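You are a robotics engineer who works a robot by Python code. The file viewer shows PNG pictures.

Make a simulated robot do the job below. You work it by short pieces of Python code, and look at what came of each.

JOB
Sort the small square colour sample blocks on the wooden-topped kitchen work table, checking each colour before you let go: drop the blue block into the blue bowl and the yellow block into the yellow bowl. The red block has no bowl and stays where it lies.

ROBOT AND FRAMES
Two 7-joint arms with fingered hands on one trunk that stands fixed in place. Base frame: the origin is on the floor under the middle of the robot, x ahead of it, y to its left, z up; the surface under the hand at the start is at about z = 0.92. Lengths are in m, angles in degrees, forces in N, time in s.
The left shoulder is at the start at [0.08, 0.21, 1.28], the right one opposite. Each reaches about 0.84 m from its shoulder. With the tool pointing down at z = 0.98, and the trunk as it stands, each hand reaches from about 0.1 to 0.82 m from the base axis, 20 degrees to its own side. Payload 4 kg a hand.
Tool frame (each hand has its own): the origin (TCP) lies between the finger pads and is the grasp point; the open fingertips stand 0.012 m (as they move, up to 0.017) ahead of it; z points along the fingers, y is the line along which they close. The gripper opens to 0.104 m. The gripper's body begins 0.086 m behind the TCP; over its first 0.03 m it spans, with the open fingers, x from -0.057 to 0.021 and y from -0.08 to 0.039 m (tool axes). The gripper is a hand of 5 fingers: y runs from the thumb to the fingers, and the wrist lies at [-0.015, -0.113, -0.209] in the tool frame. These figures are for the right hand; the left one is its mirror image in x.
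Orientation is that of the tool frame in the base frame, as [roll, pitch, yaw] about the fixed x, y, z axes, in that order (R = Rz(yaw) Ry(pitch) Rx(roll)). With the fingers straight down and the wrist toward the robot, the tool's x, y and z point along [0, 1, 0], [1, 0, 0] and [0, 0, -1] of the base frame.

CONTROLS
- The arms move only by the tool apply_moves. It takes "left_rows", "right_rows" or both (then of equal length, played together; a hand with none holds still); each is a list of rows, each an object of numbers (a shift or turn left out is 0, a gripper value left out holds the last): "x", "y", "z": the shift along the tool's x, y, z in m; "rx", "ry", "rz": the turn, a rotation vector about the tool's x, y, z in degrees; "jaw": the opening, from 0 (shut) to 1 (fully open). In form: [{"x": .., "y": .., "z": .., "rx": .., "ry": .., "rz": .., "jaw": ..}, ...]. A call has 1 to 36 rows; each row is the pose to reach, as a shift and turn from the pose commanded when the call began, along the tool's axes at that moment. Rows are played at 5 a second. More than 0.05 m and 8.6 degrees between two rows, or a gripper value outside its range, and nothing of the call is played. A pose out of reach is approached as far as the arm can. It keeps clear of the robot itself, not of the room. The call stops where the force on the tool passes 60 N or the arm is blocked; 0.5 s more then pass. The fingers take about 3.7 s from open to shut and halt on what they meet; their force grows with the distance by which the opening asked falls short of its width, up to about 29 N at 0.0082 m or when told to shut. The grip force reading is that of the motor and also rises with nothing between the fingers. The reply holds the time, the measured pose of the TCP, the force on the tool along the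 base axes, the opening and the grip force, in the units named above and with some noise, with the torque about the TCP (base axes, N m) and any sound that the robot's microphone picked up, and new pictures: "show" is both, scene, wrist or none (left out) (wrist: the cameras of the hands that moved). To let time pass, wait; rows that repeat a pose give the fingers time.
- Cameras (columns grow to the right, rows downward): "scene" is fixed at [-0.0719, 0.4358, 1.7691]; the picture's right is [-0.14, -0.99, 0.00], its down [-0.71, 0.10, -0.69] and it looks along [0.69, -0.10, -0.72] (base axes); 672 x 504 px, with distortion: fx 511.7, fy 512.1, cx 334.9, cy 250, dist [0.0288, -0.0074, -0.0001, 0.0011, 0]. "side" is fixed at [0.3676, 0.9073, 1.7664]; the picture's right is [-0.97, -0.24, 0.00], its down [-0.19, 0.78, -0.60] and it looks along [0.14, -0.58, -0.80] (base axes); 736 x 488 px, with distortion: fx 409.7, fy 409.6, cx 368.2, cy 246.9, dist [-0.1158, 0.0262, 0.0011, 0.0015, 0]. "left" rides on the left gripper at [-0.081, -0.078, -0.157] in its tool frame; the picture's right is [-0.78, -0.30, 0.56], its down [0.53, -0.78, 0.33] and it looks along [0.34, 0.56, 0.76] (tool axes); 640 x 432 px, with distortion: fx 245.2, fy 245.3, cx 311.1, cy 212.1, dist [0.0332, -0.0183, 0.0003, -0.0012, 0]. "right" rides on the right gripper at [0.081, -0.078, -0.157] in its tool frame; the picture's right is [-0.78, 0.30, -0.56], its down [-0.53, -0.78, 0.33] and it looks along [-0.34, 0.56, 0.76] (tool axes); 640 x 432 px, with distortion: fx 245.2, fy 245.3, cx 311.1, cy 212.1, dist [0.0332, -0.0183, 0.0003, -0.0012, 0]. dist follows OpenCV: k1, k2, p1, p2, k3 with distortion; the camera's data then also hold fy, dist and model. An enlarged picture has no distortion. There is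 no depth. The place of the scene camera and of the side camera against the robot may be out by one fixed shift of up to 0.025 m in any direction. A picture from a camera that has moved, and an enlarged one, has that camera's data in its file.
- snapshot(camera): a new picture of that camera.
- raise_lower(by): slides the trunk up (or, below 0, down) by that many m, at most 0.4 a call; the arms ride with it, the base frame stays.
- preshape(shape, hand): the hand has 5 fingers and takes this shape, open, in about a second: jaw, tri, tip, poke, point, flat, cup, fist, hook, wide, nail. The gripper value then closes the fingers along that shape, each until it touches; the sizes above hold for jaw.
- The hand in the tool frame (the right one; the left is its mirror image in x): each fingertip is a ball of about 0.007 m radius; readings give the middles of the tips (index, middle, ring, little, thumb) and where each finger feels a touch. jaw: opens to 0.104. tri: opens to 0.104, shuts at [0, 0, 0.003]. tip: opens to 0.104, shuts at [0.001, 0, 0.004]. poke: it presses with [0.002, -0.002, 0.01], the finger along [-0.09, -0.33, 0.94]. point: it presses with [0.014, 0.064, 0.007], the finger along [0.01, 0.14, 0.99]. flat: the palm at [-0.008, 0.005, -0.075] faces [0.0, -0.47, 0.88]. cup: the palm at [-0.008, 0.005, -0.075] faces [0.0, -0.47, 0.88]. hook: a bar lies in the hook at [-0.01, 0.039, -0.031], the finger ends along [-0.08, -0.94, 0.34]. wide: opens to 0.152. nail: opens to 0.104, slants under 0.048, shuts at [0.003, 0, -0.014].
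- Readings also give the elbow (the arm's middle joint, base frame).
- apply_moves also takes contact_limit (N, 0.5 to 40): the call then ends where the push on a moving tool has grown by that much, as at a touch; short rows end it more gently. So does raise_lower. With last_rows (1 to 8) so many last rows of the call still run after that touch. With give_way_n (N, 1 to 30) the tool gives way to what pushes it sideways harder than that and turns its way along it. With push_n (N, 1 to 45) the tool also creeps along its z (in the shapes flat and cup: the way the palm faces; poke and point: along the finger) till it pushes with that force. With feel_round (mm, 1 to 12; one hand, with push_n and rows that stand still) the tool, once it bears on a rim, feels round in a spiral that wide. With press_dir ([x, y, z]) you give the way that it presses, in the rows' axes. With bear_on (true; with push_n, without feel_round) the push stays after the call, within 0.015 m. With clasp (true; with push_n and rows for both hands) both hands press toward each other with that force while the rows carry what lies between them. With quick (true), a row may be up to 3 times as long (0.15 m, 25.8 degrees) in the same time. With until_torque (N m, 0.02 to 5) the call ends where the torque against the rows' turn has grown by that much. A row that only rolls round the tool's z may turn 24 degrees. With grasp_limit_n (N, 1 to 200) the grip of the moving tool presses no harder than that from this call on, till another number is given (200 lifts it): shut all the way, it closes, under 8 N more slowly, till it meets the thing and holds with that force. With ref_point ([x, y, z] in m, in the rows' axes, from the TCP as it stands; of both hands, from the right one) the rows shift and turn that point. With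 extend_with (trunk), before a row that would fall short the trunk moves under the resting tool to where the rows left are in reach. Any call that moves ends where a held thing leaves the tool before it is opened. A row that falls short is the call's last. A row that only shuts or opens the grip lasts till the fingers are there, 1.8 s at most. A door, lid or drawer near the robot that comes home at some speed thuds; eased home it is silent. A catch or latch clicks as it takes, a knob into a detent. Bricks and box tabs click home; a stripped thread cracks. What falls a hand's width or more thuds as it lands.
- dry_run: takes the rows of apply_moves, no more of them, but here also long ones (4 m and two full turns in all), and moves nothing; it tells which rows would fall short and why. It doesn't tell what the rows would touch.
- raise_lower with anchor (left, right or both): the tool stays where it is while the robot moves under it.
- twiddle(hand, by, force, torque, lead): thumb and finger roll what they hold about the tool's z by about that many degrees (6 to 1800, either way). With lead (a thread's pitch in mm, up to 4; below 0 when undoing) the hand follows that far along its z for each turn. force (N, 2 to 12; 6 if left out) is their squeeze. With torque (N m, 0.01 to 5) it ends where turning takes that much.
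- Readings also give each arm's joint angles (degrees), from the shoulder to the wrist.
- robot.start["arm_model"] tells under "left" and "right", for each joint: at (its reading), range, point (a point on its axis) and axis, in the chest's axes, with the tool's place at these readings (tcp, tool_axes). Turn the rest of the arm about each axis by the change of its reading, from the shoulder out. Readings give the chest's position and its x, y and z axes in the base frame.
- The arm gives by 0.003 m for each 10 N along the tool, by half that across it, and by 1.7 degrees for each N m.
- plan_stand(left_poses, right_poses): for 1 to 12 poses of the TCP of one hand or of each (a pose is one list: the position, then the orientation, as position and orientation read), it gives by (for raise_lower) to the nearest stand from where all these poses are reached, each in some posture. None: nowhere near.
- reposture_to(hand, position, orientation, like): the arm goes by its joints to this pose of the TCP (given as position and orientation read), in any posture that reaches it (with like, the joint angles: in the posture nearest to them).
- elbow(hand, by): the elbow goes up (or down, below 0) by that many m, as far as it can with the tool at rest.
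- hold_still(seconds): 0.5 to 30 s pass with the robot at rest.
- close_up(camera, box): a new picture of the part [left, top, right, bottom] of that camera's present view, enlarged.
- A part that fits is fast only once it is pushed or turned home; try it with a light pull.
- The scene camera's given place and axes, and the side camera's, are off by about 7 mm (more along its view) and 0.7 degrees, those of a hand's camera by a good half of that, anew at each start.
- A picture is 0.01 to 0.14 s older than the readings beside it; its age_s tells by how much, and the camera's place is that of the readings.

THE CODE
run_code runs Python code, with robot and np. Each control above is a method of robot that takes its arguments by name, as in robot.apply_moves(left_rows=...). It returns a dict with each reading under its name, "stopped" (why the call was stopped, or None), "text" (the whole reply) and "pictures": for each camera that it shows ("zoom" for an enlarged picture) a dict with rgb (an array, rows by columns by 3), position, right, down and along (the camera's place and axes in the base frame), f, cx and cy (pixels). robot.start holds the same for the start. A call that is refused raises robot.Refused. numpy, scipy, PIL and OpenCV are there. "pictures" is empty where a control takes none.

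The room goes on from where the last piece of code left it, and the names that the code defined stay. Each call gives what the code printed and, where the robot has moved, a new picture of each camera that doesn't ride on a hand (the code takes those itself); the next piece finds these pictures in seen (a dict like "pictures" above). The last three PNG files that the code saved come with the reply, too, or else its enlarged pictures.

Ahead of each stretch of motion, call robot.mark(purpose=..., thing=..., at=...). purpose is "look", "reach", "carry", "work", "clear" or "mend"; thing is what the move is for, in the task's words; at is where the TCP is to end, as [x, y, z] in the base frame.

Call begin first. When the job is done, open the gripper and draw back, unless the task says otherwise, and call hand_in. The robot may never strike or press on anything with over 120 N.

Request:
begin()

```text
The code runs in /workdir/runs/start0.
time: 0.0
left_position: [0.3484, 0.4803, 1.2458]
left_orientation: [-179.9, 0.0, 90.0]
left_wrist_force: [-0.1, -1.3, -1.3]
left_torque: [-0.01, -0.01, 0.01]
left_width: 0.1037
left_finger_force: 0.0
left_shape: jaw
left_fingertips: [[-0.0057, 0.0579, 0.0036], [0.0099, 0.0594, 0.0044], [0.0273, 0.0594, 0.0001], [0.0431, 0.0571, -0.019], [-0.0001, -0.0593, 0.002]]
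left_joint angles: [86.0, 76.3, -28.6, 97.3, 78.6, -114.2, -3.2]
left_elbow: [0.0911, 0.4986, 1.1941]
right_position: [0.4963, 0.0982, 1.2847]
right_orientation: [-179.8, 0.0, 90.1]
right_wrist_force: [-0.2, 0.2, -0.6]
right_torque: [-0.01, 0.02, 0.01]
right_width: 0.1039
right_finger_force: 0.2
right_shape: jaw
right_fingertips: [[0.0057, 0.0582, 0.0023], [-0.0111, 0.0587, 0.0038], [-0.0286, 0.0581, 0.0001], [-0.0432, 0.057, -0.0187], [0.0003, -0.0592, 0.0021]]
right_joint angles: [-13.1, 98.6, -53.7, 69.6, 43.9, -115.5, 61.7]
right_elbow: [0.3732, -0.1567, 1.3134]
trunk travel left (down, up): [-0.655, 0.185]
chest position: [0.0023, 0.0029, 1.2795]
chest axes: [[1.0, 0.0004, -0.0023], [-0.0004, 1.0, -0.0018], [0.0023, 0.0018, 1.0]]
at 0 s; pictures: scene, side
```

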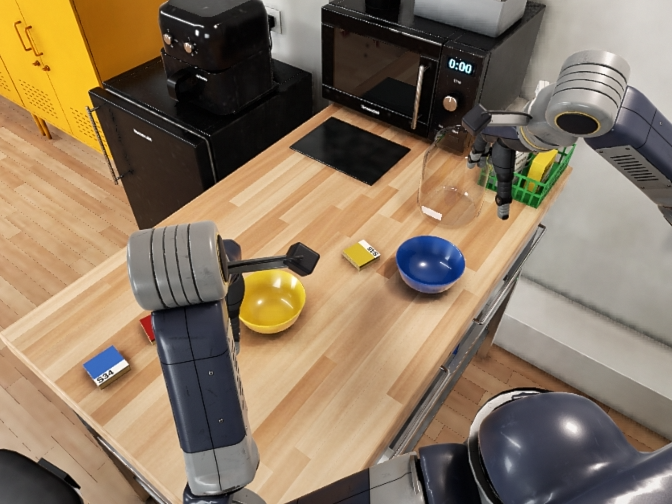

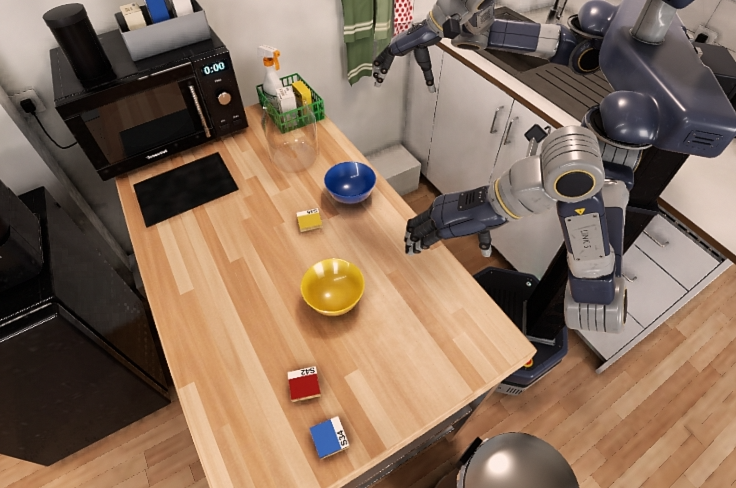

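```python
import numpy as np, cv2
from PIL import Image
print(robot.start.keys())
P=robot.start['pictures']
for k,v in P.items(): print(k,{a:b for a,b in v.items() if a!='rgb'})
print(robot.start['arm_model'])
zs={}
zs['sb']=robot.close_up(camera='side',box=[270,350,380,470])['pictures']['zoom']
zs['sy']=robot.close_up(camera='side',box=[280,150,390,250])['pictures']['zoom']
zs['cb']=robot.close_up(camera='scene',box=[70,300,180,400])['pictures']['zoom']
for k,v in zs.items(): print(k,v['rgb'].shape,{a:b for a,b in v.items() if a!='rgb'})
```

```text
dict_keys(['stopped', 'text', 'time', 'left_position', 'left_orientation', 'left_wrist_force', 'left_torque', 'left_width', 'left_finger_force', 'left_shape', 'left_fingertips', 'left_joint angles', 'left_elbow', 'right_position', 'right_orientation', 'right_wrist_force', 'right_torque', 'right_width', 'right_finger_force', 'right_shape', 'right_fingertips', 'right_joint angles', 'right_elbow', 'trunk travel left (down, up)', 'chest position', 'chest axes', 'pictures', 'arm_model'])
scene {'position': array([-0.0719,  0.4358,  1.7691]), 'right': array([-0.1437, -0.9896,  0.    ]), 'down': array([-0.7133,  0.1036, -0.6932]), 'along': array([ 0.686 , -0.0996, -0.7208]), 'f': 511.7, 'cx': 334.9, 'cy': 250.0, 'fy': 512.1, 'dist': array([ 0.0288, -0.0074, -0.0001,  0.0011,  0.    ]), 'model': 'radial', 'age_s': 0.042}
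right {'position': array([0.4181, 0.1799, 1.4419]), 'right': array([ 0.2982, -0.7759,  0.5559]), 'down': array([-0.7769, -0.5357, -0.3309]), 'along': array([ 0.5545, -0.3334, -0.7625]), 'f': 245.2, 'cx': 311.1, 'cy': 212.1, 'fy': 245.3, 'dist': array([ 0.0332, -0.0183,  0.0003, -0.0012,  0.    ]), 'model': 'radial', 'age_s': 0.024}
left {'position': array([0.2693, 0.3977, 1.4036]), 'right': array([-0.2966, -0.7771, -0.555 ]), 'down': array([-0.7768,  0.5344, -0.333 ]), 'along': array([ 0.5555,  0.3325, -0.7622]), 'f': 245.2, 'cx': 311.1, 'cy': 212.1, 'fy': 245.3, 'dist': array([ 0.0332, -0.0183,  0.0003, -0.0012,  0.    ]), 'model': 'radial', 'age_s': 0.027}
side {'position': array([0.3676, 0.9073, 1.7664]), 'right': array([-0.9711, -0.2386,  0.    ]), 'down': array([-0.1912,  0.7783, -0.5981]), 'along': array([ 0.1427, -0.5808, -0.8014]), 'f': 409.7, 'cx': 368.2, 'cy': 246.9, 'fy': 409.6, 'dist': array([-0.1158,  0.0262,  0.0011,  0.0015,  0.    ]), 'model': 'radial', 'age_s': 0.029}
{'left': {'at': [86.05, 76.25, -28.57, 97.31, 78.62, -114.24, -3.2], 'range': [[-107.0, 107.0], [-66.0, 124.0], [-147.0, 147.0], [2.0, 147.0], [-164.0, 164.0], [-115.0, 115.0], [-172.0, 172.0]], 'point': [[0.0769, 0.2075, 0.0707], [0.0771, 0.2077, 0.0007], [0.0832, 0.2949, -0.0206], [0.0875, 0.495, -0.0872], [0.1307, 0.48, -0.0004], [0.2281, 0.49, 0.1786], [0.2704, 0.4902, 0.1229]], 'axis': [[-0.0023, -0.0018, 1.0], [0.9976, -0.0689, 0.0021], [-0.0675, -0.9695, 0.2357], [0.8694, -0.1731, -0.4629], [-0.477, -0.0489, -0.8776], [0.0449, -0.9985, 0.0313], [-0.6046, -0.0022, 0.7965]], 'slides': [False, False, False, False, False, False, False], 'tcp': [0.3423, 0.4756, -0.0303], 'tool_axes': [[-0.0004, 1.0, 0.0025], [1.0, 0.0004, 0.0035], [0.0035, 0.0025, -1.0]]}, 'right': {'at': [-13.13, 98.64,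 -53.66, 69.65, 43.92, -115.45, 61.72], 'range': [[-107.0, 107.0], [-66.0, 124.0], [-147.0, 147.0], [2.0, 147.0], [-164.0, 164.0], [-115.0, 115.0], [-172.0, 172.0]], 'point': [[0.0769, -0.2125, 0.0699], [0.0771, -0.2123, -0.0001], [0.1637, -0.1921, 0.0136], [0.3712, -0.1603, 0.034], [0.359, -0.083, 0.0931], [0.3755, 0.0789, 0.2162], [0.4178, 0.0791, 0.1604]], 'axis': [[0.0023, 0.0018, -1.0], [0.2272, -0.9738, -0.0013], [0.9624, 0.2244, 0.1529], [0.0149, -0.6061, 0.7953], [0.0805, 0.7935, 0.6032], [0.702, -0.4747, 0.5308], [0.6043, 0.0027, -0.7968]], 'slides': [False, False, False, False, False, False, False], 'tcp': [0.4896, 0.0945, 0.0074], 'tool_axes': [[-0.0008, 1.0, 0.0028], [1.0, 0.0008, 0.0031], [0.0031, 0.0028, -1.0]]}}
sb (486, 736, 3) {'position': array([0.3676, 0.9073, 1.7664]), 'right': array([-0.9711, -0.2386,  0.    ]), 'down': array([-0.1912,  0.7783, -0.5981]), 'along': array([ 0.1427, -0.5808, -0.8014]), 'f': 1551.2, 'cx': 539.3, 'cy': -393.1, 'age_s': 0.029}
sy (486, 736, 3) {'position': array([0.3676, 0.9073, 1.7664]), 'right': array([-0.9711, -0.2386,  0.    ]), 'down': array([-0.1912,  0.7783, -0.5981]), 'along': array([ 0.1427, -0.5808, -0.8014]), 'f': 1967.1, 'cx': 529.8, 'cy': 471.6, 'age_s': 0.029}
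cb (506, 672, 3) {'position': array([-0.0719,  0.4358,  1.7691]), 'right': array([-0.1437, -0.9896,  0.    ]), 'down': array([-0.7133,  0.1036, -0.6932]), 'along': array([ 0.686 , -0.0996, -0.7208]), 'f': 2597.8, 'cx': 1396.5, 'cy': -252.3, 'age_s': 0.042}
at 0 s; pictures: 002_zoom.png, 003_zoom.png, 004_zoom.png
```

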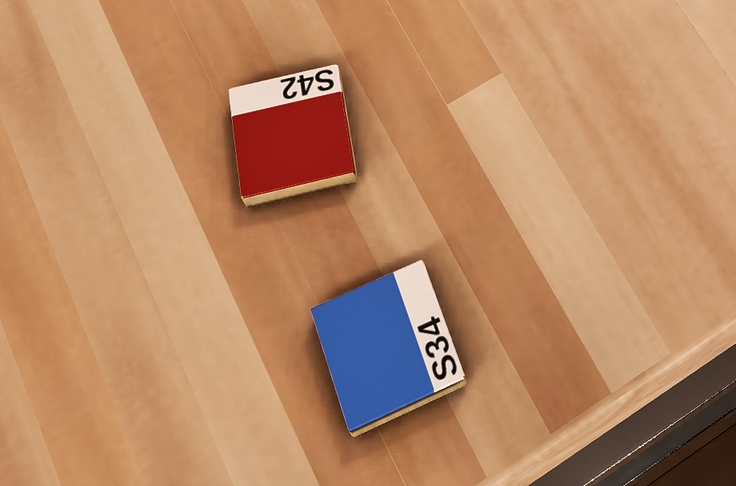

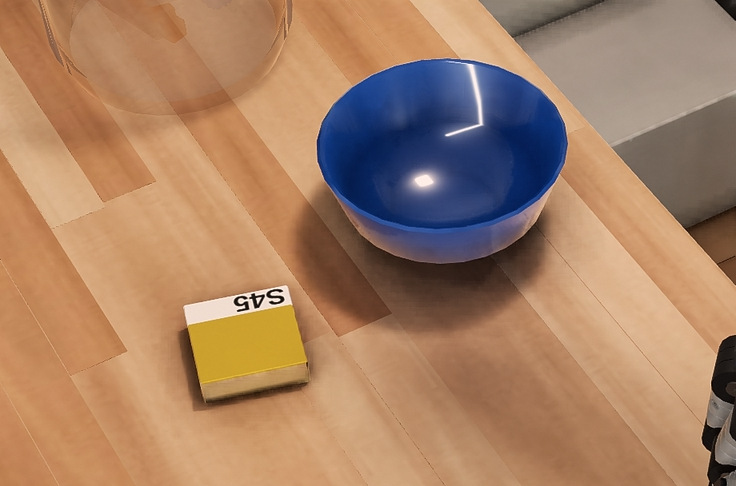

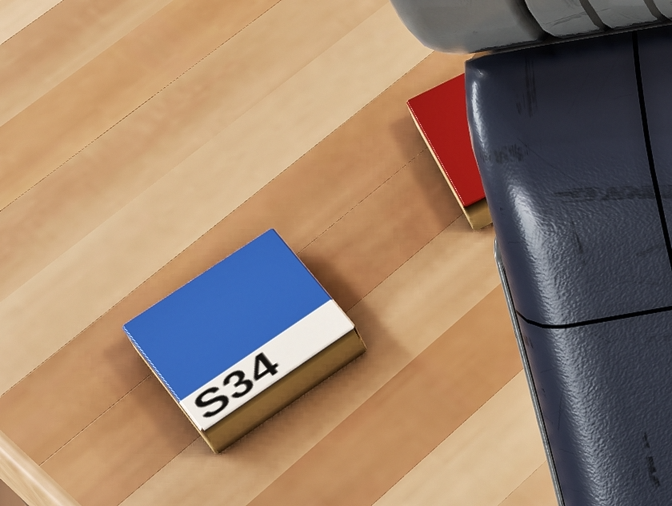

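```python
zs['cy']=robot.close_up(camera='scene',box=[330,210,480,310])['pictures']['zoom']
Image.fromarray(zs['cy']['rgb']).save('cy.png')
Image.fromarray(P['left']['rgb']).resize((1280,864),Image.LANCZOS).save('l.png')
Image.fromarray(P['right']['rgb']).resize((1280,864),Image.LANCZOS).save('r.png')
```

```text
at 0 s; pictures: cy.png, l.png, r.png
```

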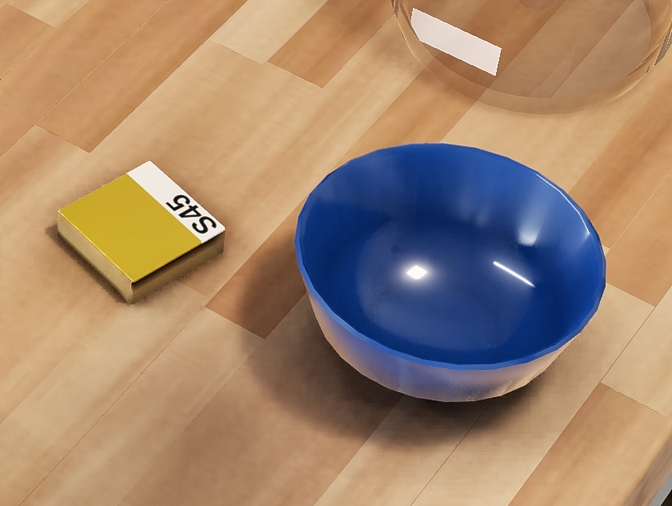

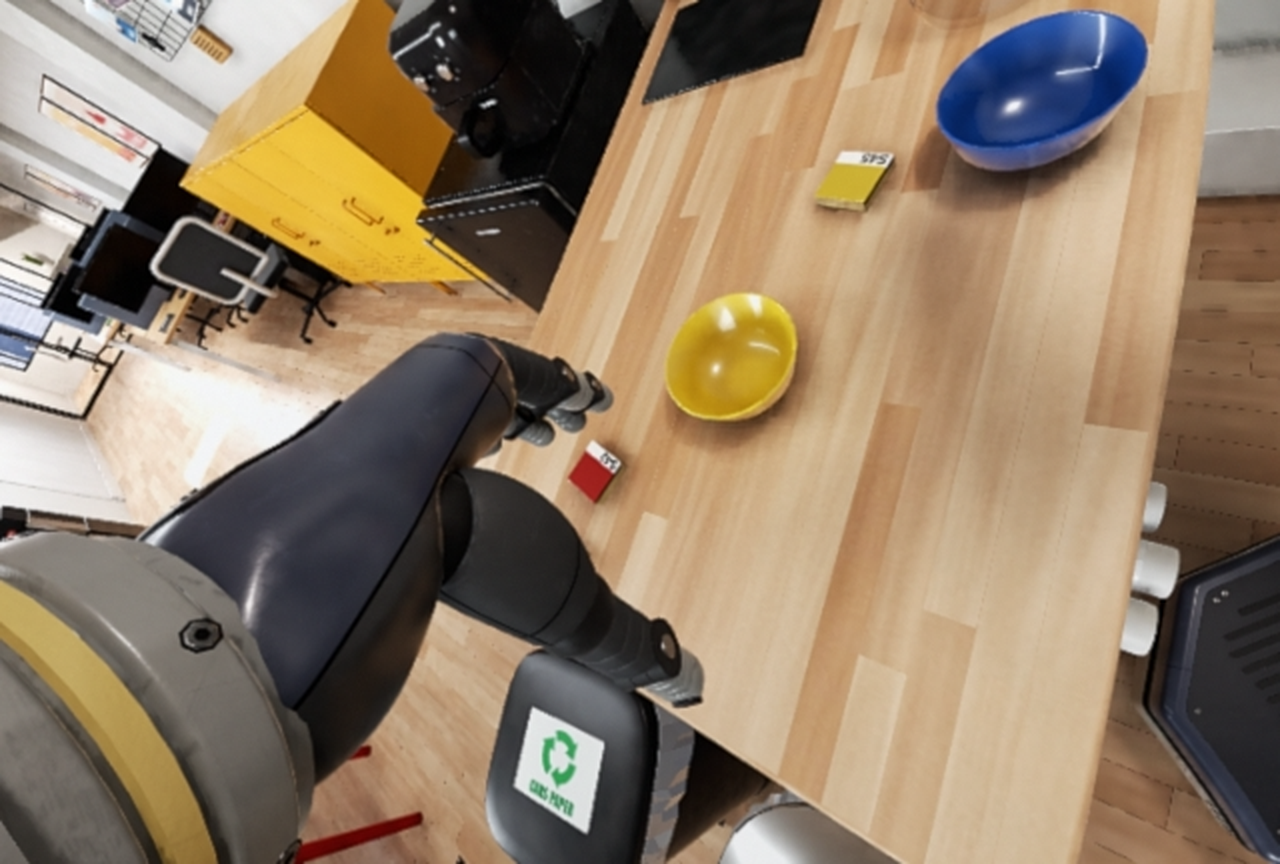

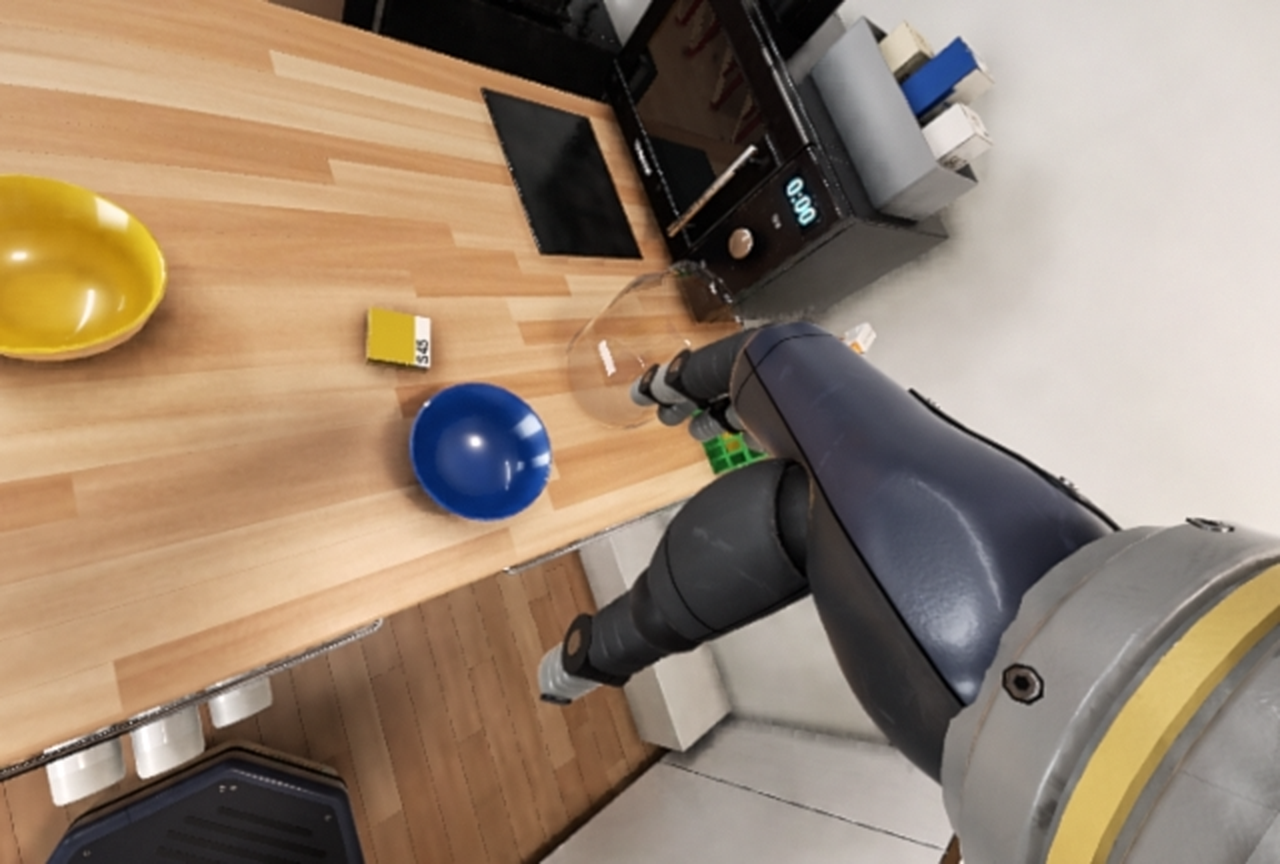

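```python
zs['ry']=robot.close_up(camera='right',box=[160,140,240,200])['pictures']['zoom']
zs['ly']=robot.close_up(camera='left',box=[390,60,470,120])['pictures']['zoom']
zs['lr']=robot.close_up(camera='left',box=[260,205,340,265])['pictures']['zoom']
def ray(c,u,v):
    if 'dist' in c:
        K=np.array([[c['f'],0,c['cx']],[0,c['fy'],c['cy']],[0,0,1]])
        x,y=cv2.undistortPoints(np.array([[[u,v]]],float),K,np.array(c['dist']))[0,0]
    else:
        x=(u-c['cx'])/c['f'];y=(v-c['cy'])/c['f']
    d=x*np.array(c['right'])+y*np.array(c['down'])+np.array(c['along'])
    return np.array(c['position']),d/np.linalg.norm(d)
def onz(c,u,v,z):
    o,d=ray(c,u,v);return o+d*(z-o[2])/d[2]
def tri(obs):
    A=np.zeros((3,3));b=np.zeros(3);rs=[ray(*o) for o in obs]
    for o,d in rs:
        M=np.eye(3)-np.outer(d,d);A+=M;b+=M@o
    p=np.linalg.solve(A,b)
    return p,[np.linalg.norm(np.cross(p-o,d)) for o,d in rs]
def proj(c,p):
    q=np.array(p)-c['position'];q=np.array([q@c['right'],q@c['down'],q@c['along']])
    if 'dist' in c:
        K=np.array([[c['f'],0,c['cx']],[0,c['fy'],c['cy']],[0,0,1]])
        return cv2.projectPoints(q[None],np.zeros(3),np.zeros(3),K,np.array(c['dist']))[0][0,0]
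    return np.array([c['cx']+c['f']*q[0]/q[2],c['cy']+c['f']*q[1]/q[2]])
np.set_printoptions(precision=4,suppress=True)
# corners: label S side, label num side, top-right, top-left
for a,b in zip([(465,378),(423,260),(311,308),(349,431)],[(203,431),(355,326),(273,229),(124,326)]):
    print('blue',tri([(zs['sb'],*a),(zs['cb'],*b)]))
for a,b in zip([(288,286),(184,305),(201,383),(307,361)],[(225,229),(150,161),(58,211),(133,281)]):
    print('yel',tri([(zs['sy'],*a),(zs['cy'],*b)]))
```

```text
blue (array([0.4345, 0.7757, 0.9624]), [np.float64(0.0027198075186267287), np.float64(0.0027198075186269373)])
blue (array([0.4689, 0.7295, 0.9629]), [np.float64(0.0023010505198515037), np.float64(0.0023010505198513575)])
blue (array([0.5147, 0.764 , 0.9637]), [np.float64(0.0027102068190646765), np.float64(0.002710206819064545)])
blue (array([0.4806, 0.8101, 0.9634]), [np.float64(0.0026727671426344363), np.float64(0.0026727671426342715)])
yel (array([0.672 , 0.2283, 0.9574]), [np.float64(0.0003099921990382372), np.float64(0.0003099921990379974)])
yel (array([0.7226, 0.256 , 0.9581]), [np.float64(0.000204692407371871), np.float64(0.00020469240737182182)])
yel (array([0.6946, 0.3067, 0.9588]), [np.float64(1.0850792942230336e-06), np.float64(1.0850792941953832e-06)])
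yel (array([0.6448, 0.2784, 0.9581]), [np.float64(0.00012948659565966986), np.float64(0.00012948659565952753)])
at 0 s; pictures: 006_zoom.png, 007_zoom.png, 008_zoom.png
```

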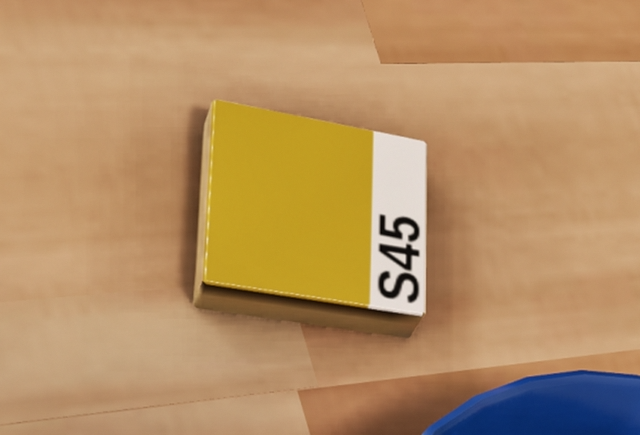

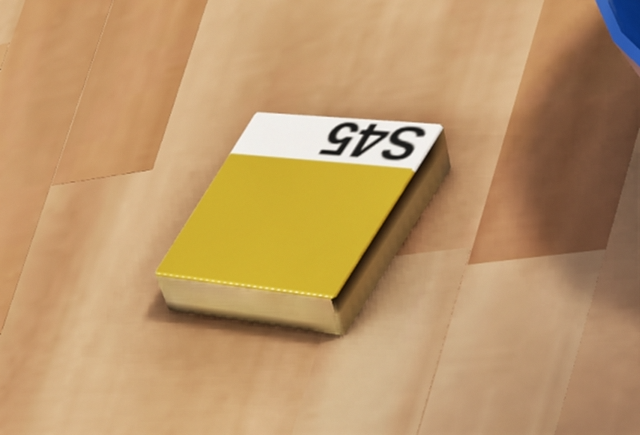

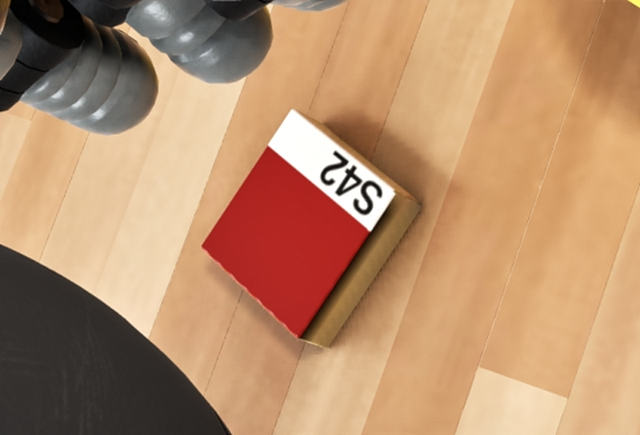

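```python
yel={'sy':[(288,286),(184,305),(201,383),(307,361)],'cy':[(225,229),(150,161),(58,211),(133,281)],
 'ry':[(424,315),(427,141),(214,99),(204,282)],'ly':[(443,124),(256,112),(155,274),(333,298)]}
for i in range(4):
    print(tri([(zs[k],*yel[k][i]) for k in ['ry','ly']]), tri([(zs[k],*yel[k][i]) for k in ['sy','cy']])[0])
# bottom corner
print('bottom',tri([(zs['ry'],194,305),(zs['ly'],340,335)]),tri([(zs['sy'],309,382),(zs['cy'],132,304)]))
red={'sb':[(338,64),(229,89),(241,198),(355,172)],'lr':[(395,191),(293,109),(202,246),(299,337)]}
for i in range(4): print('red',tri([(zs[k],*red[k][i]) for k in red]), onz(zs['sb'],*red['sb'][i],0.962))
print('redc',tri([(zs['sb'],241,198),(zs['cb'],407,101)]),tri([(zs['sb'],355,172),(zs['cb'],464,207)]))
```

```text
(array([0.6993, 0.196 , 0.9385]), [np.float64(0.001429001698802158), np.float64(0.0014290016988021846)]) [0.672  0.2283 0.9574]
(array([0.7519, 0.2247, 0.9379]), [np.float64(0.001733011298637349), np.float64(0.0017330112986370444)]) [0.7226 0.256  0.9581]
(array([0.7224, 0.2765, 0.9381]), [np.float64(0.0018697470408422167), np.float64(0.0018697470408422137)]) [0.6946 0.3067 0.9588]
(array([0.6708, 0.2478, 0.9379]), [np.float64(0.001559717745728045), np.float64(0.0015597177457282493)]) [0.6448 0.2784 0.9581]
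bottom (array([0.6713, 0.2483, 0.9215]), [np.float64(0.0014160493367981564), np.float64(0.0014160493367984775)]) (array([0.6455, 0.2783, 0.9405]), [np.float64(0.00015413905955464368), np.float64(0.00015413905955486838)])
red (array([0.5583, 0.6276, 0.9289]), [np.float64(0.00959194179419415), np.float64(0.009591941794194038)]) [0.5423 0.6436 0.962 ]
red (array([0.6117, 0.6549, 0.9282]), [np.float64(0.009220168027393862), np.float64(0.009220168027393952)]) [0.5937 0.6701 0.962 ]
red (array([0.5854, 0.7084, 0.9269]), [np.float64(0.009161438909134626), np.float64(0.009161438909134578)]) [0.5681 0.721  0.962 ]
red (array([0.5318, 0.6812, 0.9266]), [np.float64(0.009690917722262826), np.float64(0.009690917722262816)]) [0.5163 0.6951 0.962 ]
redc (array([0.5662, 0.7228, 0.9635]), [np.float64(0.001971532487088366), np.float64(0.0019715324870881244)]) (array([0.5147, 0.6967, 0.9626]), [np.float64(0.001993111302021697), np.float64(0.0019931113020218703)])
at 0 s; pictures: none, as the robot has not moved
```

```python
zs['sYB']=robot.close_up(camera='side',box=[280,245,390,330])['pictures']['zoom']
zs['lYB']=robot.close_up(camera='left',box=[310,135,420,220])['pictures']['zoom']
zs['rBB']=robot.close_up(camera='right',box=[185,180,295,270])['pictures']['zoom']
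zs['lBB']=robot.close_up(camera='left',box=[455,0,590,95])['pictures']['zoom']
zs['cYB']=robot.close_up(camera='scene',box=[220,255,325,345])['pictures']['zoom']
zs['rYB']=robot.close_up(camera='right',box=[0,75,120,195])['pictures']['zoom']
def pair(a,b,n):
    A=zs[a]['rgb'];B=zs[b]['rgb'];h=max(A.shape[0],B.shape[0])
    im=np.zeros((h,A.shape[1]+B.shape[1],3),np.uint8);im[:A.shape[0],:A.shape[1]]=A;im[:B.shape[0],A.shape[1]:]=B
    Image.fromarray(im).save(n)
pair('sYB','lYB','a.png');pair('rBB','lBB','b.png');pair('cYB','rYB','c.png')
```

```text
at 0 s; pictures: a.png, b.png, c.png
```

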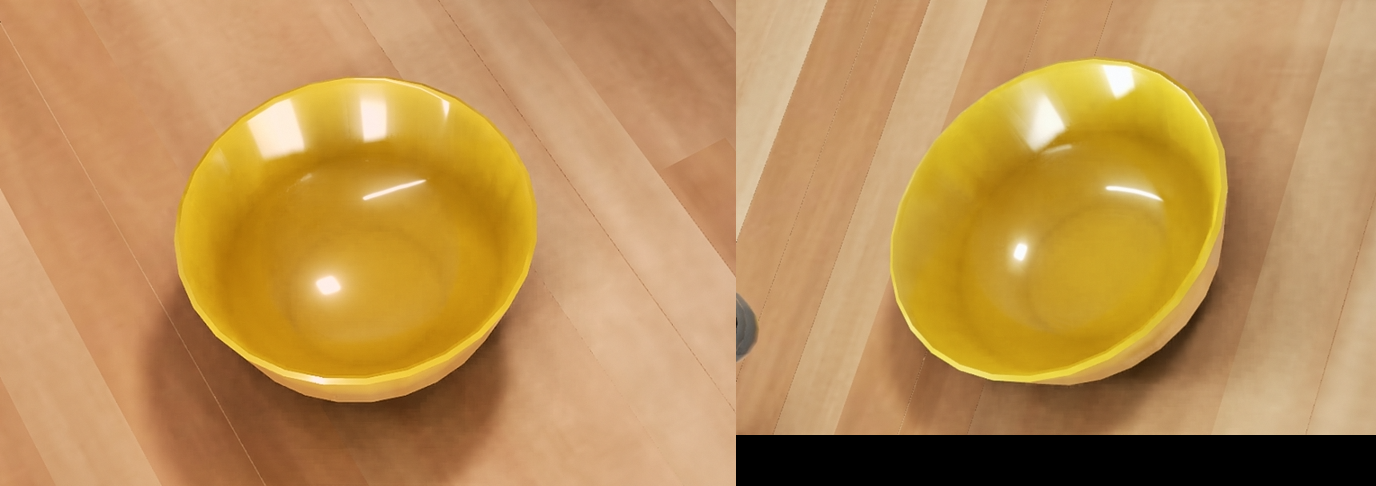

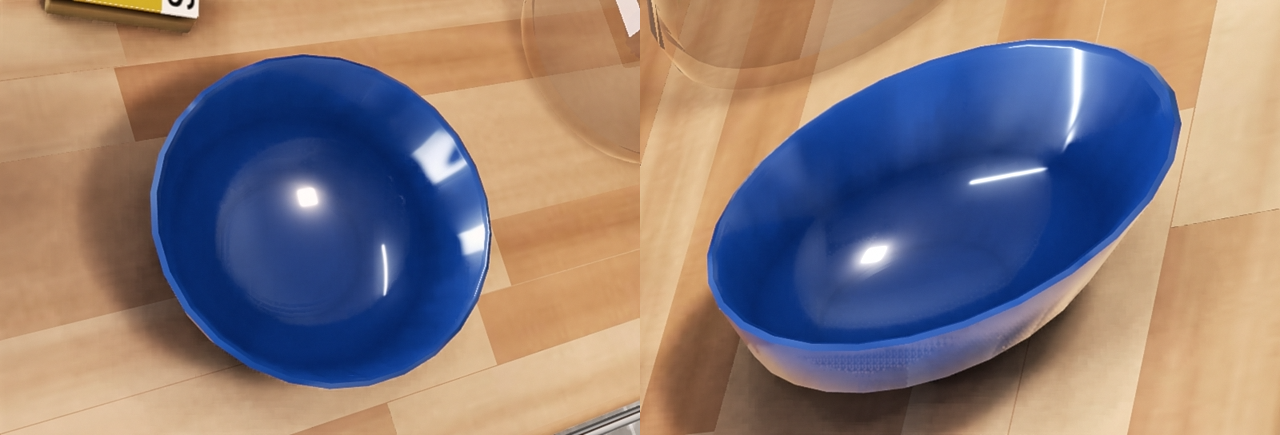

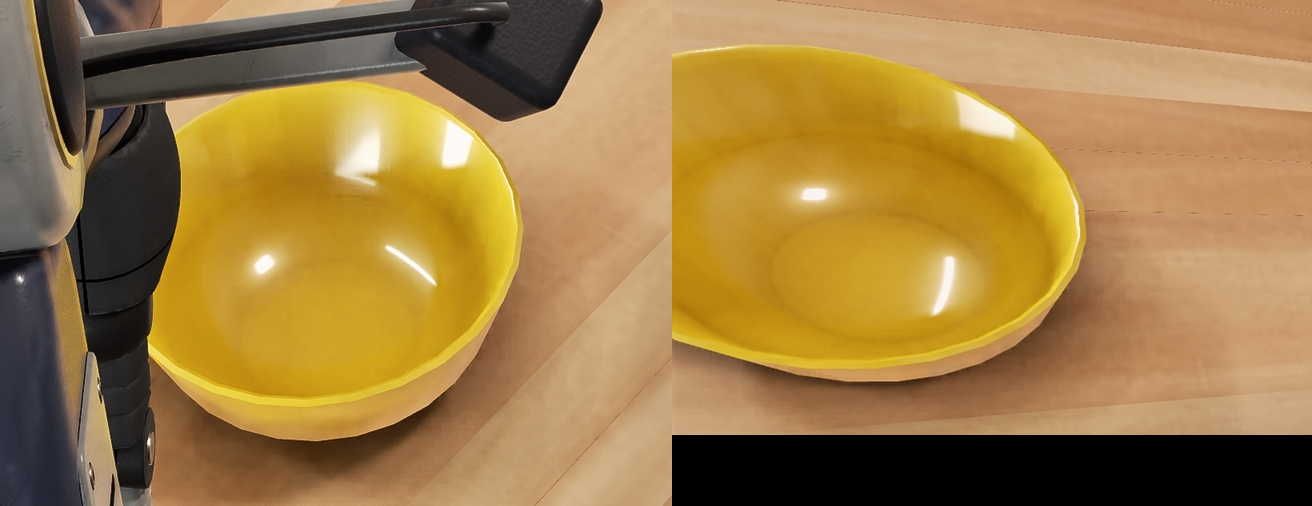

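```python
from scipy.optimize import least_squares
from scipy.spatial.transform import Rotation as Rot
camof={'s':0,'c':1,'l':2,'r':3}
blue={'sb':[(465,378),(423,260),(311,308),(349,431)],'cb':[(203,431),(355,326),(273,229),(124,326)]}
red['cb']=[None,None,(407,101),(464,207)]
rimY={'sYB':[(175,240),(200,160),(280,94),(370,77),(460,100),(520,160),(537,220),(520,288),(470,347),(400,377),(330,385),(260,367),(200,317)],
 'lYB':[(u-736,v) for u,v in [(891,250),(920,165),(990,92),(1100,58),(1190,92),(1226,160),(1220,240),(1170,315),(1090,368),(1020,382),(950,365),(905,320)]],
 'cYB':[(200,115),(330,81),(440,105),(500,160),(522,230),(500,305),(440,368),(370,398),(290,406),(210,392),(160,362)],
 'rYB':[(u-672,v) for u,v in [(700,49),(780,44),(900,63),(1000,110),(1070,175),(1086,230),(1060,295),(990,345),(880,368),(780,365),(700,347)]]}
rimB={'rBB':[(151,200),(175,120),(240,67),(300,55),(380,70),(450,125),(490,220),(475,305),(420,365),(330,388),(240,362),(180,300)],
 'lBB':[(u-640,v) for u,v in [(708,260),(745,180),(830,107),(940,57),(1050,39),(1140,58),(1181,120),(1160,188),(1080,270),(960,328),(830,351),(745,330)]],
 'sy':[(317,150),(345,95),(440,58),(520,76),(567,140),(545,198),(440,235),(360,212)],
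 'cy':[(295,240),(330,175),(430,143),(530,167),(590,220),(606,275),(570,340),(470,370),(370,346),(315,295)]}
def corr(c,x):
    c=dict(c);R=Rot.from_rotvec(x[3:6]).as_matrix()
    c['position']=np.array(c['position'])+x[:3]
    for k in ['right','down','along']: c[k]=R@np.array(c[k])
    return c
def corners(cx,cy,a,s,z):
    e1=np.array([np.cos(a),np.sin(a),0]);e2=np.array([-np.sin(a),np.cos(a),0]);c=np.array([cx,cy,z])
    return [c+s/2*(i*e1+j*e2) for i,j in [(-1,-1),(1,-1),(1,1),(-1,1)]]
def unpack(x):
    cams=x[:24].reshape(4,6).copy();sh=x[24:27];cams[:2,:3]+=sh
    return cams
def res(x):
    cams=unpack(x);r=[]
    C=lambda k:corr(zs[k],cams[camof[k[0]]])
    s,zt,h=x[27:30]
    for n,obs in enumerate([blue,yel,red]):
        cs=corners(*x[30+3*n:33+3*n],s,zt+h)
        for k,pts in obs.items():
            c=C(k)
            for p,q in zip(cs,pts):
                if q is not None: r+=list((proj(c,p)-q)/1.5)
        if n==1:
            p=cs[3]-[0,0,h]
            for k,q in [('ry',(194,305)),('ly',(340,335)),('sy',(309,382)),('cy',(132,304))]: r+=list((proj(C(k),p)-q)/2)
    for n,obs in enumerate([rimB,rimY]):
        bx,by,bz,br=x[39+4*n:43+4*n]
        for k,pts in obs.items():
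            c=C(k)
            for q in pts: r.append((np.linalg.norm(onz(c,*q,bz)[:2]-[bx,by])-br)/0.001)
    raw=x[:24].reshape(4,6)
    for i in range(4):
        f=1 if i<2 else .55
        r+=list(raw[i,:3]/(0.005*f))+list(raw[i,3:]/np.radians(.45*f))
    r+=list(x[24:27]/0.016)+[(zt-0.92)/0.004]
    return np.array(r)
x0=np.r_[np.zeros(24),0.02,-0.02,-0.01,0.058,0.92,0.017,0.5,0.74,-0.93,0.71,0.236,0.5,0.58,0.65,0.48,0.6,0.1,0.98,0.07,0.58,0.45,0.98,0.07]
sol=least_squares(res,x0,x_scale=0.01);X=sol.x
sd=np.sqrt(np.diag(np.linalg.inv(sol.jac.T@sol.jac)))
print(sol.cost,len(sol.fun));print(X[:24].reshape(4,6));print('shift',X[24:27]);print('s,zt,h',X[27:30],sd[27:30])
print(X[30:39].reshape(3,3),np.degrees(X[32:39:3]),sd[30:39]);print(X[39:].reshape(2,4),sd[39:])
cams=unpack(X)
cS=corr(P['side'],cams[0]);cC=corr(P['scene'],cams[1]);cL=corr(P['left'],cams[2]);cR=corr(P['right'],cams[3])
print('table corners',onz(cS,536,351,.92),onz(cC,0,334,.92),onz(cC,573,167,.92),onz(cS,116,178,.92))
print('jar base',onz(cS,294,152,.92),onz(cC,450,200,.92),onz(cC,418,198,.92),onz(cC,482,205,.92))
print('jar top',tri([(cS,288,103),(cC,458,140)]))
print('floor things',onz(cS,402,165,0),onz(cS,440,195,0),onz(cS,520,270,0))
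print('counter',onz(cS,440,45,.9),onz(cS,545,120,.9))
```

```text
18.703474580633433 193
[[ 0.0001  0.0046  0.002  -0.0055 -0.0011  0.0038]
 [ 0.0011 -0.006  -0.0022 -0.0093  0.0028 -0.0001]
 [ 0.0002 -0.0001  0.0016  0.0029  0.001  -0.0014]
 [-0.0006  0.0005 -0.0024 -0.0022  0.0022 -0.0013]]
shift [ 0.0131 -0.0144 -0.0026]
s,zt,h [0.059  0.9217 0.0164] [0.0004 0.0032 0.0007]
[[ 0.4949  0.7496 -0.9266]
 [ 0.7093  0.236   0.5045]
 [ 0.5762  0.6617  0.4741]] [-53.0901  28.9053  27.166 ] [0.0028 0.0038 0.006  0.0035 0.0025 0.0041 0.003  0.0034 0.0057]
[[0.6289 0.1074 0.9825 0.0715]
 [0.5759 0.4452 0.982  0.0716]] [0.0031 0.0027 0.003  0.0005 0.0028 0.0025 0.0029 0.0005]
table corners [0.1048 0.4681 0.92  ] [0.6064 0.969  0.92  ] [ 0.9631 -0.3911  0.92  ] [1.3707 0.2061 0.92  ]
jar base [ 0.856  -0.0319  0.92  ] [ 0.8763 -0.0221  0.92  ] [0.8947 0.056  0.92  ] [ 0.847  -0.0955  0.92  ]
jar top (array([0.8248, 0.0149, 1.1355]), [np.float64(0.0006044866527261667), np.float64(0.0006044866527262232)])
floor things [ 0.653  -1.0866 -0.    ] [ 0.3799 -0.88   -0.    ] [-0.1069 -0.4423  0.    ]
counter [ 0.5029 -0.9069  0.9   ] [ 0.06   -0.4488  0.9   ]
at 0 s; pictures: none, as the robot has not moved
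```

```python
from scipy.spatial.transform import Slerp
from scipy.interpolate import CubicSpline, BSpline
def Rof(o): return Rot.from_euler('xyz',o,degrees=True)
def down(yaw): return Rof([180,0,yaw])
cmd={h:(np.array(robot.start[h+'_position']),Rof(robot.start[h+'_orientation'])) for h in ['left','right']}
def rows_of(h,poses,jaws=None):
    p0,R0=cmd[h];out=[]
    for i,(p,R) in enumerate(poses):
        d=R0.inv().apply(np.array(p)-p0);rv=np.degrees((R0.inv()*R).as_rotvec())
        r=dict(zip(['x','y','z','rx','ry','rz'],map(float,np.r_[d,rv])))
        if jaws is not None and jaws[i] is not None: r['jaw']=float(jaws[i])
        out.append(r)
    return out
poses=[[0.495,0.750,0.94,180,0,126.9],[0.495,0.750,1.02,180,0,126.9],[0.629,0.107,1.04,180,0,95],[0.629,0.107,0.97,180,0,95],[0.709,0.236,0.94,180,0,118.9],[0.709,0.236,1.03,180,0,118.9],[0.576,0.445,1.04,180,0,118.9],[0.576,0.445,0.97,180,0,118.9]]
print(robot.plan_stand(left_poses=poses)['text'])
for p in poses:
    print(p,robot.dry_run(left_rows=rows_of('left',[(p[:3],Rof(p[3:]))]),right_rows=rows_of('right',[([0.43,-0.22,1.22],down(90))]))['text'])
```

```text
by: None
[0.495, 0.75, 0.94, 180, 0, 126.9] every row is in reach
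left fingertips at the last pose, as now bent (base frame): [[0.544, 0.779, 0.939], [0.534, 0.793, 0.938], [0.525, 0.807, 0.942], [0.513, 0.817, 0.961], [0.446, 0.713, 0.939]]
right fingertips at the last pose, as now bent (base frame): [[0.486, -0.214, 1.217], [0.487, -0.231, 1.216], [0.487, -0.248, 1.22], [0.485, -0.263, 1.239], [0.369, -0.22, 1.218]]
[0.495, 0.75, 1.02, 180, 0, 126.9] every row is in reach
left fingertips at the last pose, as now bent (base frame): [[0.543, 0.779, 1.019], [0.534, 0.793, 1.018], [0.525, 0.807, 1.022], [0.513, 0.817, 1.041], [0.446, 0.713, 1.019]]
right fingertips at the last pose, as now bent (base frame): [[0.486, -0.214, 1.217], [0.487, -0.231, 1.216], [0.487, -0.248, 1.22], [0.485, -0.263, 1.239], [0.369, -0.22, 1.218]]
[0.629, 0.107, 1.04, 180, 0, 95] every row is in reach
left fingertips at the last pose, as now bent (base frame): [[0.686, 0.105, 1.039], [0.686, 0.122, 1.038], [0.685, 0.139, 1.042], [0.681, 0.153, 1.061], [0.569, 0.1, 1.04]]
right fingertips at the last pose, as now bent (base frame): [[0.486, -0.214, 1.217], [0.487, -0.231, 1.216], [0.487, -0.248, 1.22], [0.485, -0.263, 1.239], [0.369, -0.22, 1.218]]
[0.629, 0.107, 0.97, 180, 0, 95] every row is in reach
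left fingertips at the last pose, as now bent (base frame): [[0.686, 0.105, 0.969], [0.686, 0.122, 0.968], [0.685, 0.139, 0.972], [0.681, 0.153, 0.991], [0.569, 0.1, 0.97]]
right fingertips at the last pose, as now bent (base frame): [[0.486, -0.214, 1.217], [0.487, -0.231, 1.216], [0.487, -0.248, 1.22], [0.485, -0.263, 1.239], [0.369, -0.22, 1.218]]
[0.709, 0.236, 0.94, 180, 0, 118.9] every row is in reach
left fingertips at the last pose, as now bent (base frame): [[0.761, 0.257, 0.939], [0.754, 0.273, 0.938], [0.747, 0.288, 0.942], [0.737, 0.3, 0.961], [0.656, 0.206, 0.94]]
right fingertips at the last pose, as now bent (base frame): [[0.486, -0.214, 1.217], [0.487, -0.231, 1.216], [0.487, -0.248, 1.22], [0.485, -0.263, 1.239], [0.369, -0.22, 1.218]]
[0.709, 0.236, 1.03, 180, 0, 118.9] every row is in reach
left fingertips at the last pose, as now bent (base frame): [[0.761, 0.257, 1.029], [0.754, 0.273, 1.028], [0.747, 0.288, 1.032], [0.737, 0.3, 1.051], [0.656, 0.206, 1.03]]
right fingertips at the last pose, as now bent (base frame): [[0.486, -0.214, 1.217], [0.487, -0.231, 1.216], [0.487, -0.248, 1.22], [0.485, -0.263, 1.239], [0.369, -0.22, 1.218]]
[0.576, 0.445, 1.04, 180, 0, 118.9] every row is in reach
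left fingertips at the last pose, as now bent (base frame): [[0.628, 0.466, 1.039], [0.621, 0.482, 1.038], [0.614, 0.497, 1.042], [0.604, 0.509, 1.061], [0.523, 0.415, 1.04]]
right fingertips at the last pose, as now bent (base frame): [[0.486, -0.214, 1.217], [0.487, -0.231, 1.216], [0.487, -0.248, 1.22], [0.485, -0.263, 1.239], [0.369, -0.22, 1.218]]
[0.576, 0.445, 0.97, 180, 0, 118.9] every row is in reach
left fingertips at the last pose, as now bent (base frame): [[0.628, 0.466, 0.969], [0.621, 0.482, 0.968], [0.614, 0.497, 0.972], [0.604, 0.509, 0.991], [0.523, 0.415, 0.97]]
right fingertips at the last pose, as now bent (base frame): [[0.486, -0.214, 1.217], [0.487, -0.231, 1.216], [0.487, -0.248, 1.22], [0.485, -0.263, 1.239], [0.369, -0.22, 1.218]]
at 0 s; pictures: scene, side
```

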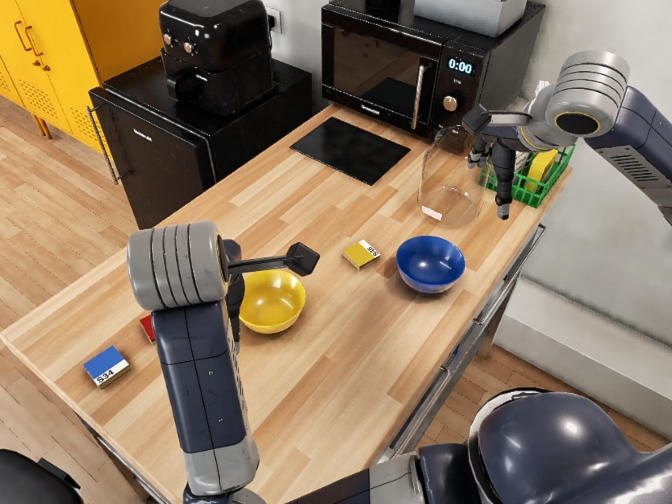

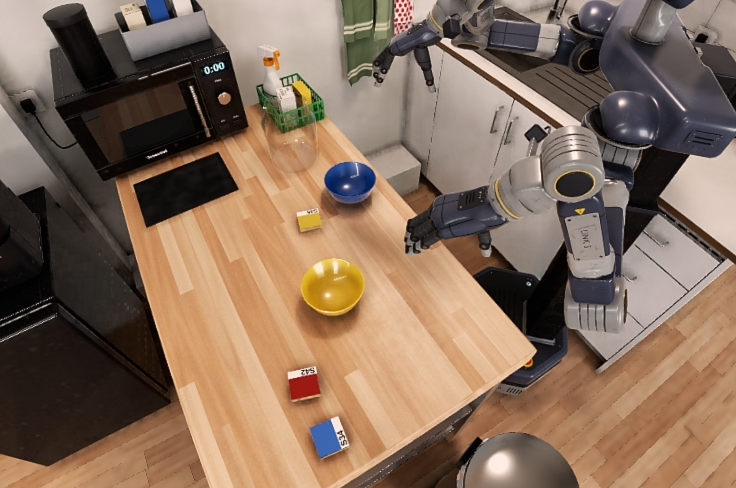

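```python
def path(h,ctrl,R1,n,turn=(0,1)):
    p0,R0=cmd[h];c=np.array([p0]+[np.array(q,float) for q in ctrl]);k=min(3,len(c)-1)
    t=np.r_[np.zeros(k),np.linspace(0,1,len(c)-k+1),np.ones(k)]
    pts=BSpline(t,c,k)(np.linspace(0,1,500));L=np.r_[0,np.cumsum(np.linalg.norm(np.diff(pts,axis=0),axis=1))]
    rv=(R0.inv()*R1).as_rotvec();out=[]
    for i in range(1,n+1):
        s=0.5-0.5*np.cos(np.pi*i/n)
        p=np.array([np.interp(s*L[-1],L,pts[:,j]) for j in range(3)])
        w=np.clip((i/n-turn[0])/(turn[1]-turn[0]),0,1);w=0.5-0.5*np.cos(np.pi*w)
        out.append((p,R0*Rot.from_rotvec(rv*w)))
    return out
def go(left=None,right=None,jaws=None,**kw):
    a={}
    if left: a['left_rows']=rows_of('left',left,jaws)
    if right: a['right_rows']=rows_of('right',right)
    d=robot.dry_run(**a)['text']
    assert d.startswith('every row is in reach'),d
    r=robot.apply_moves(**a,**kw)
    for h,ps in [('left',left),('right',right)]:
        if ps: cmd[h]=ps[-1] if r['stopped'] is None else (np.array(r[h+'_position']),Rof(r[h+'_orientation']))
    print(r['text']);return r
Rb=down(126.9)
gb=np.array([0.495,0.7496,0.941])+Rb.apply([-0.006,0,0])
hov=gb+[0,0,0.065]
n=17
L=path('left',[hov+[-0.02,-0.03,0.12],hov],Rb,n)
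Rr=path('right',[[0.43,-0.22,1.24]],down(90),n)
robot.mark(purpose='reach',thing='blue block',at=gb.tolist())
r=go(L,Rr,jaws=list(np.linspace(1,0.8,n//2))+[0.8]*(n-n//2),show='wrist')
Image.fromarray(r['pictures']['left']['rgb']).resize((1280,864),Image.LANCZOS).save('l.png')
```

```text
time: 4.5
left_position: [0.4977, 0.7443, 1.0083]
left_orientation: [179.9, -0.1, 126.8]
left_wrist_force: [-0.1, 0.6, -0.1]
left_torque: [-0.03, -0.03, -0.01]
left_width: 0.083
left_finger_force: 0.1
left_shape: jaw
left_fingertips: [[-0.0063, 0.0489, 0.0032], [0.0112, 0.0489, 0.0043], [0.0275, 0.0489, -0.0002], [0.0419, 0.0503, -0.0146], [0.0003, -0.0492, 0.0032]]
left_joint angles: [66.5, 74.7, -47.5, 26.7, 52.8, -56.7, -12.3]
left_elbow: [0.1822, 0.4755, 1.1881]
right_position: [0.4274, -0.2191, 1.2391]
right_orientation: [179.9, 0.0, 90.0]
right_wrist_force: [-0.4, 0.0, -0.1]
right_torque: [0.0, -0.02, 0.01]
right_width: 0.1039
right_finger_force: 0.0
right_shape: jaw
right_fingertips: [[0.0057, 0.0582, 0.0023], [-0.0111, 0.0587, 0.0038], [-0.0286, 0.0581, 0.0001], [-0.0432, 0.057, -0.0187], [0.0003, -0.0592, 0.0021]]
right_joint angles: [63.1, 99.5, -53.1, 115.2, 84.4, -97.0, 51.9]
right_elbow: [0.2025, -0.4838, 1.3188]
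left joints allow a turn about the tool's z of: [20.0, -60.0]
right joints allow a turn about the tool's z of: [0.0, -120.0]
trunk travel left (down, up): [-0.655, 0.185]
chest position: [0.0021, 0.0016, 1.2795]
chest axes: [[1.0, 0.0, -0.0021], [0.0, 1.0, -0.0008], [0.0021, 0.0008, 1.0]]
at 5 s; pictures: scene, side, l.png
```

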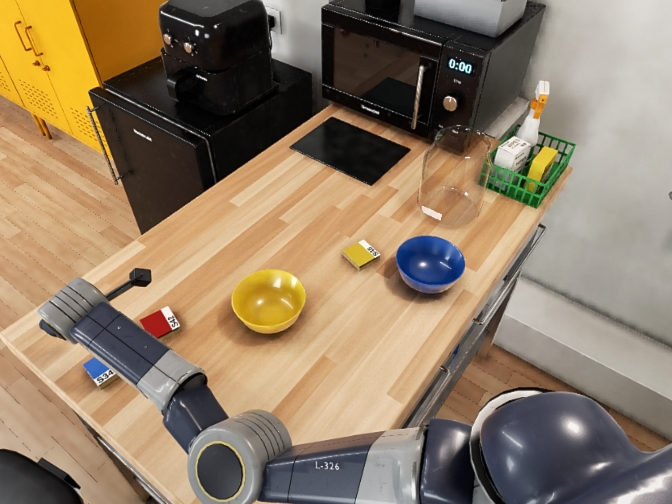

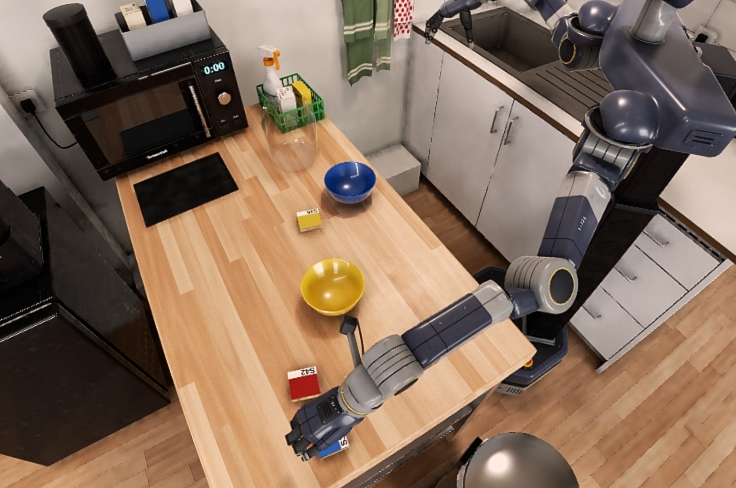

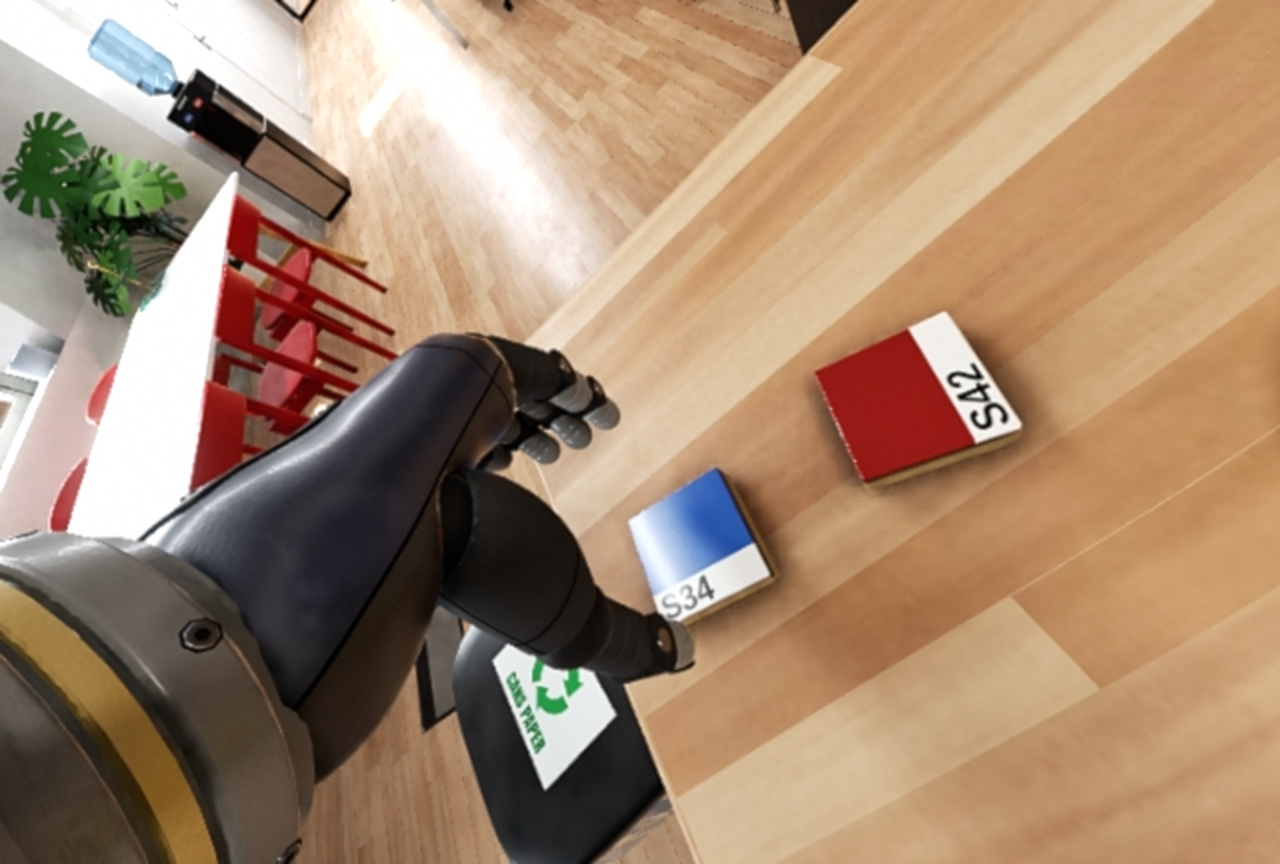

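```python
zs['lb2']=robot.close_up(camera='left',box=[295,222,405,322])['pictures']['zoom']
zs['lr2']=robot.close_up(camera='left',box=[395,148,525,252])['pictures']['zoom']
for k,n in [('lb2',0),('lr2',2)]:
    c=corr(zs[k],cams[2]);print(k,[proj(c,p).round(0) for p in corners(*X[30+3*n:33+3*n],X[27],X[28]+X[29])])
```

```text
lb2 [array([251., 396.]), array([482., 281.]), array([365.,  46.]), array([170., 164.])]
lr2 [array([546., 267.]), array([387.,  27.]), array([111., 153.]), array([213., 381.])]
at 5 s; pictures: 028_zoom.png, 029_zoom.png
```

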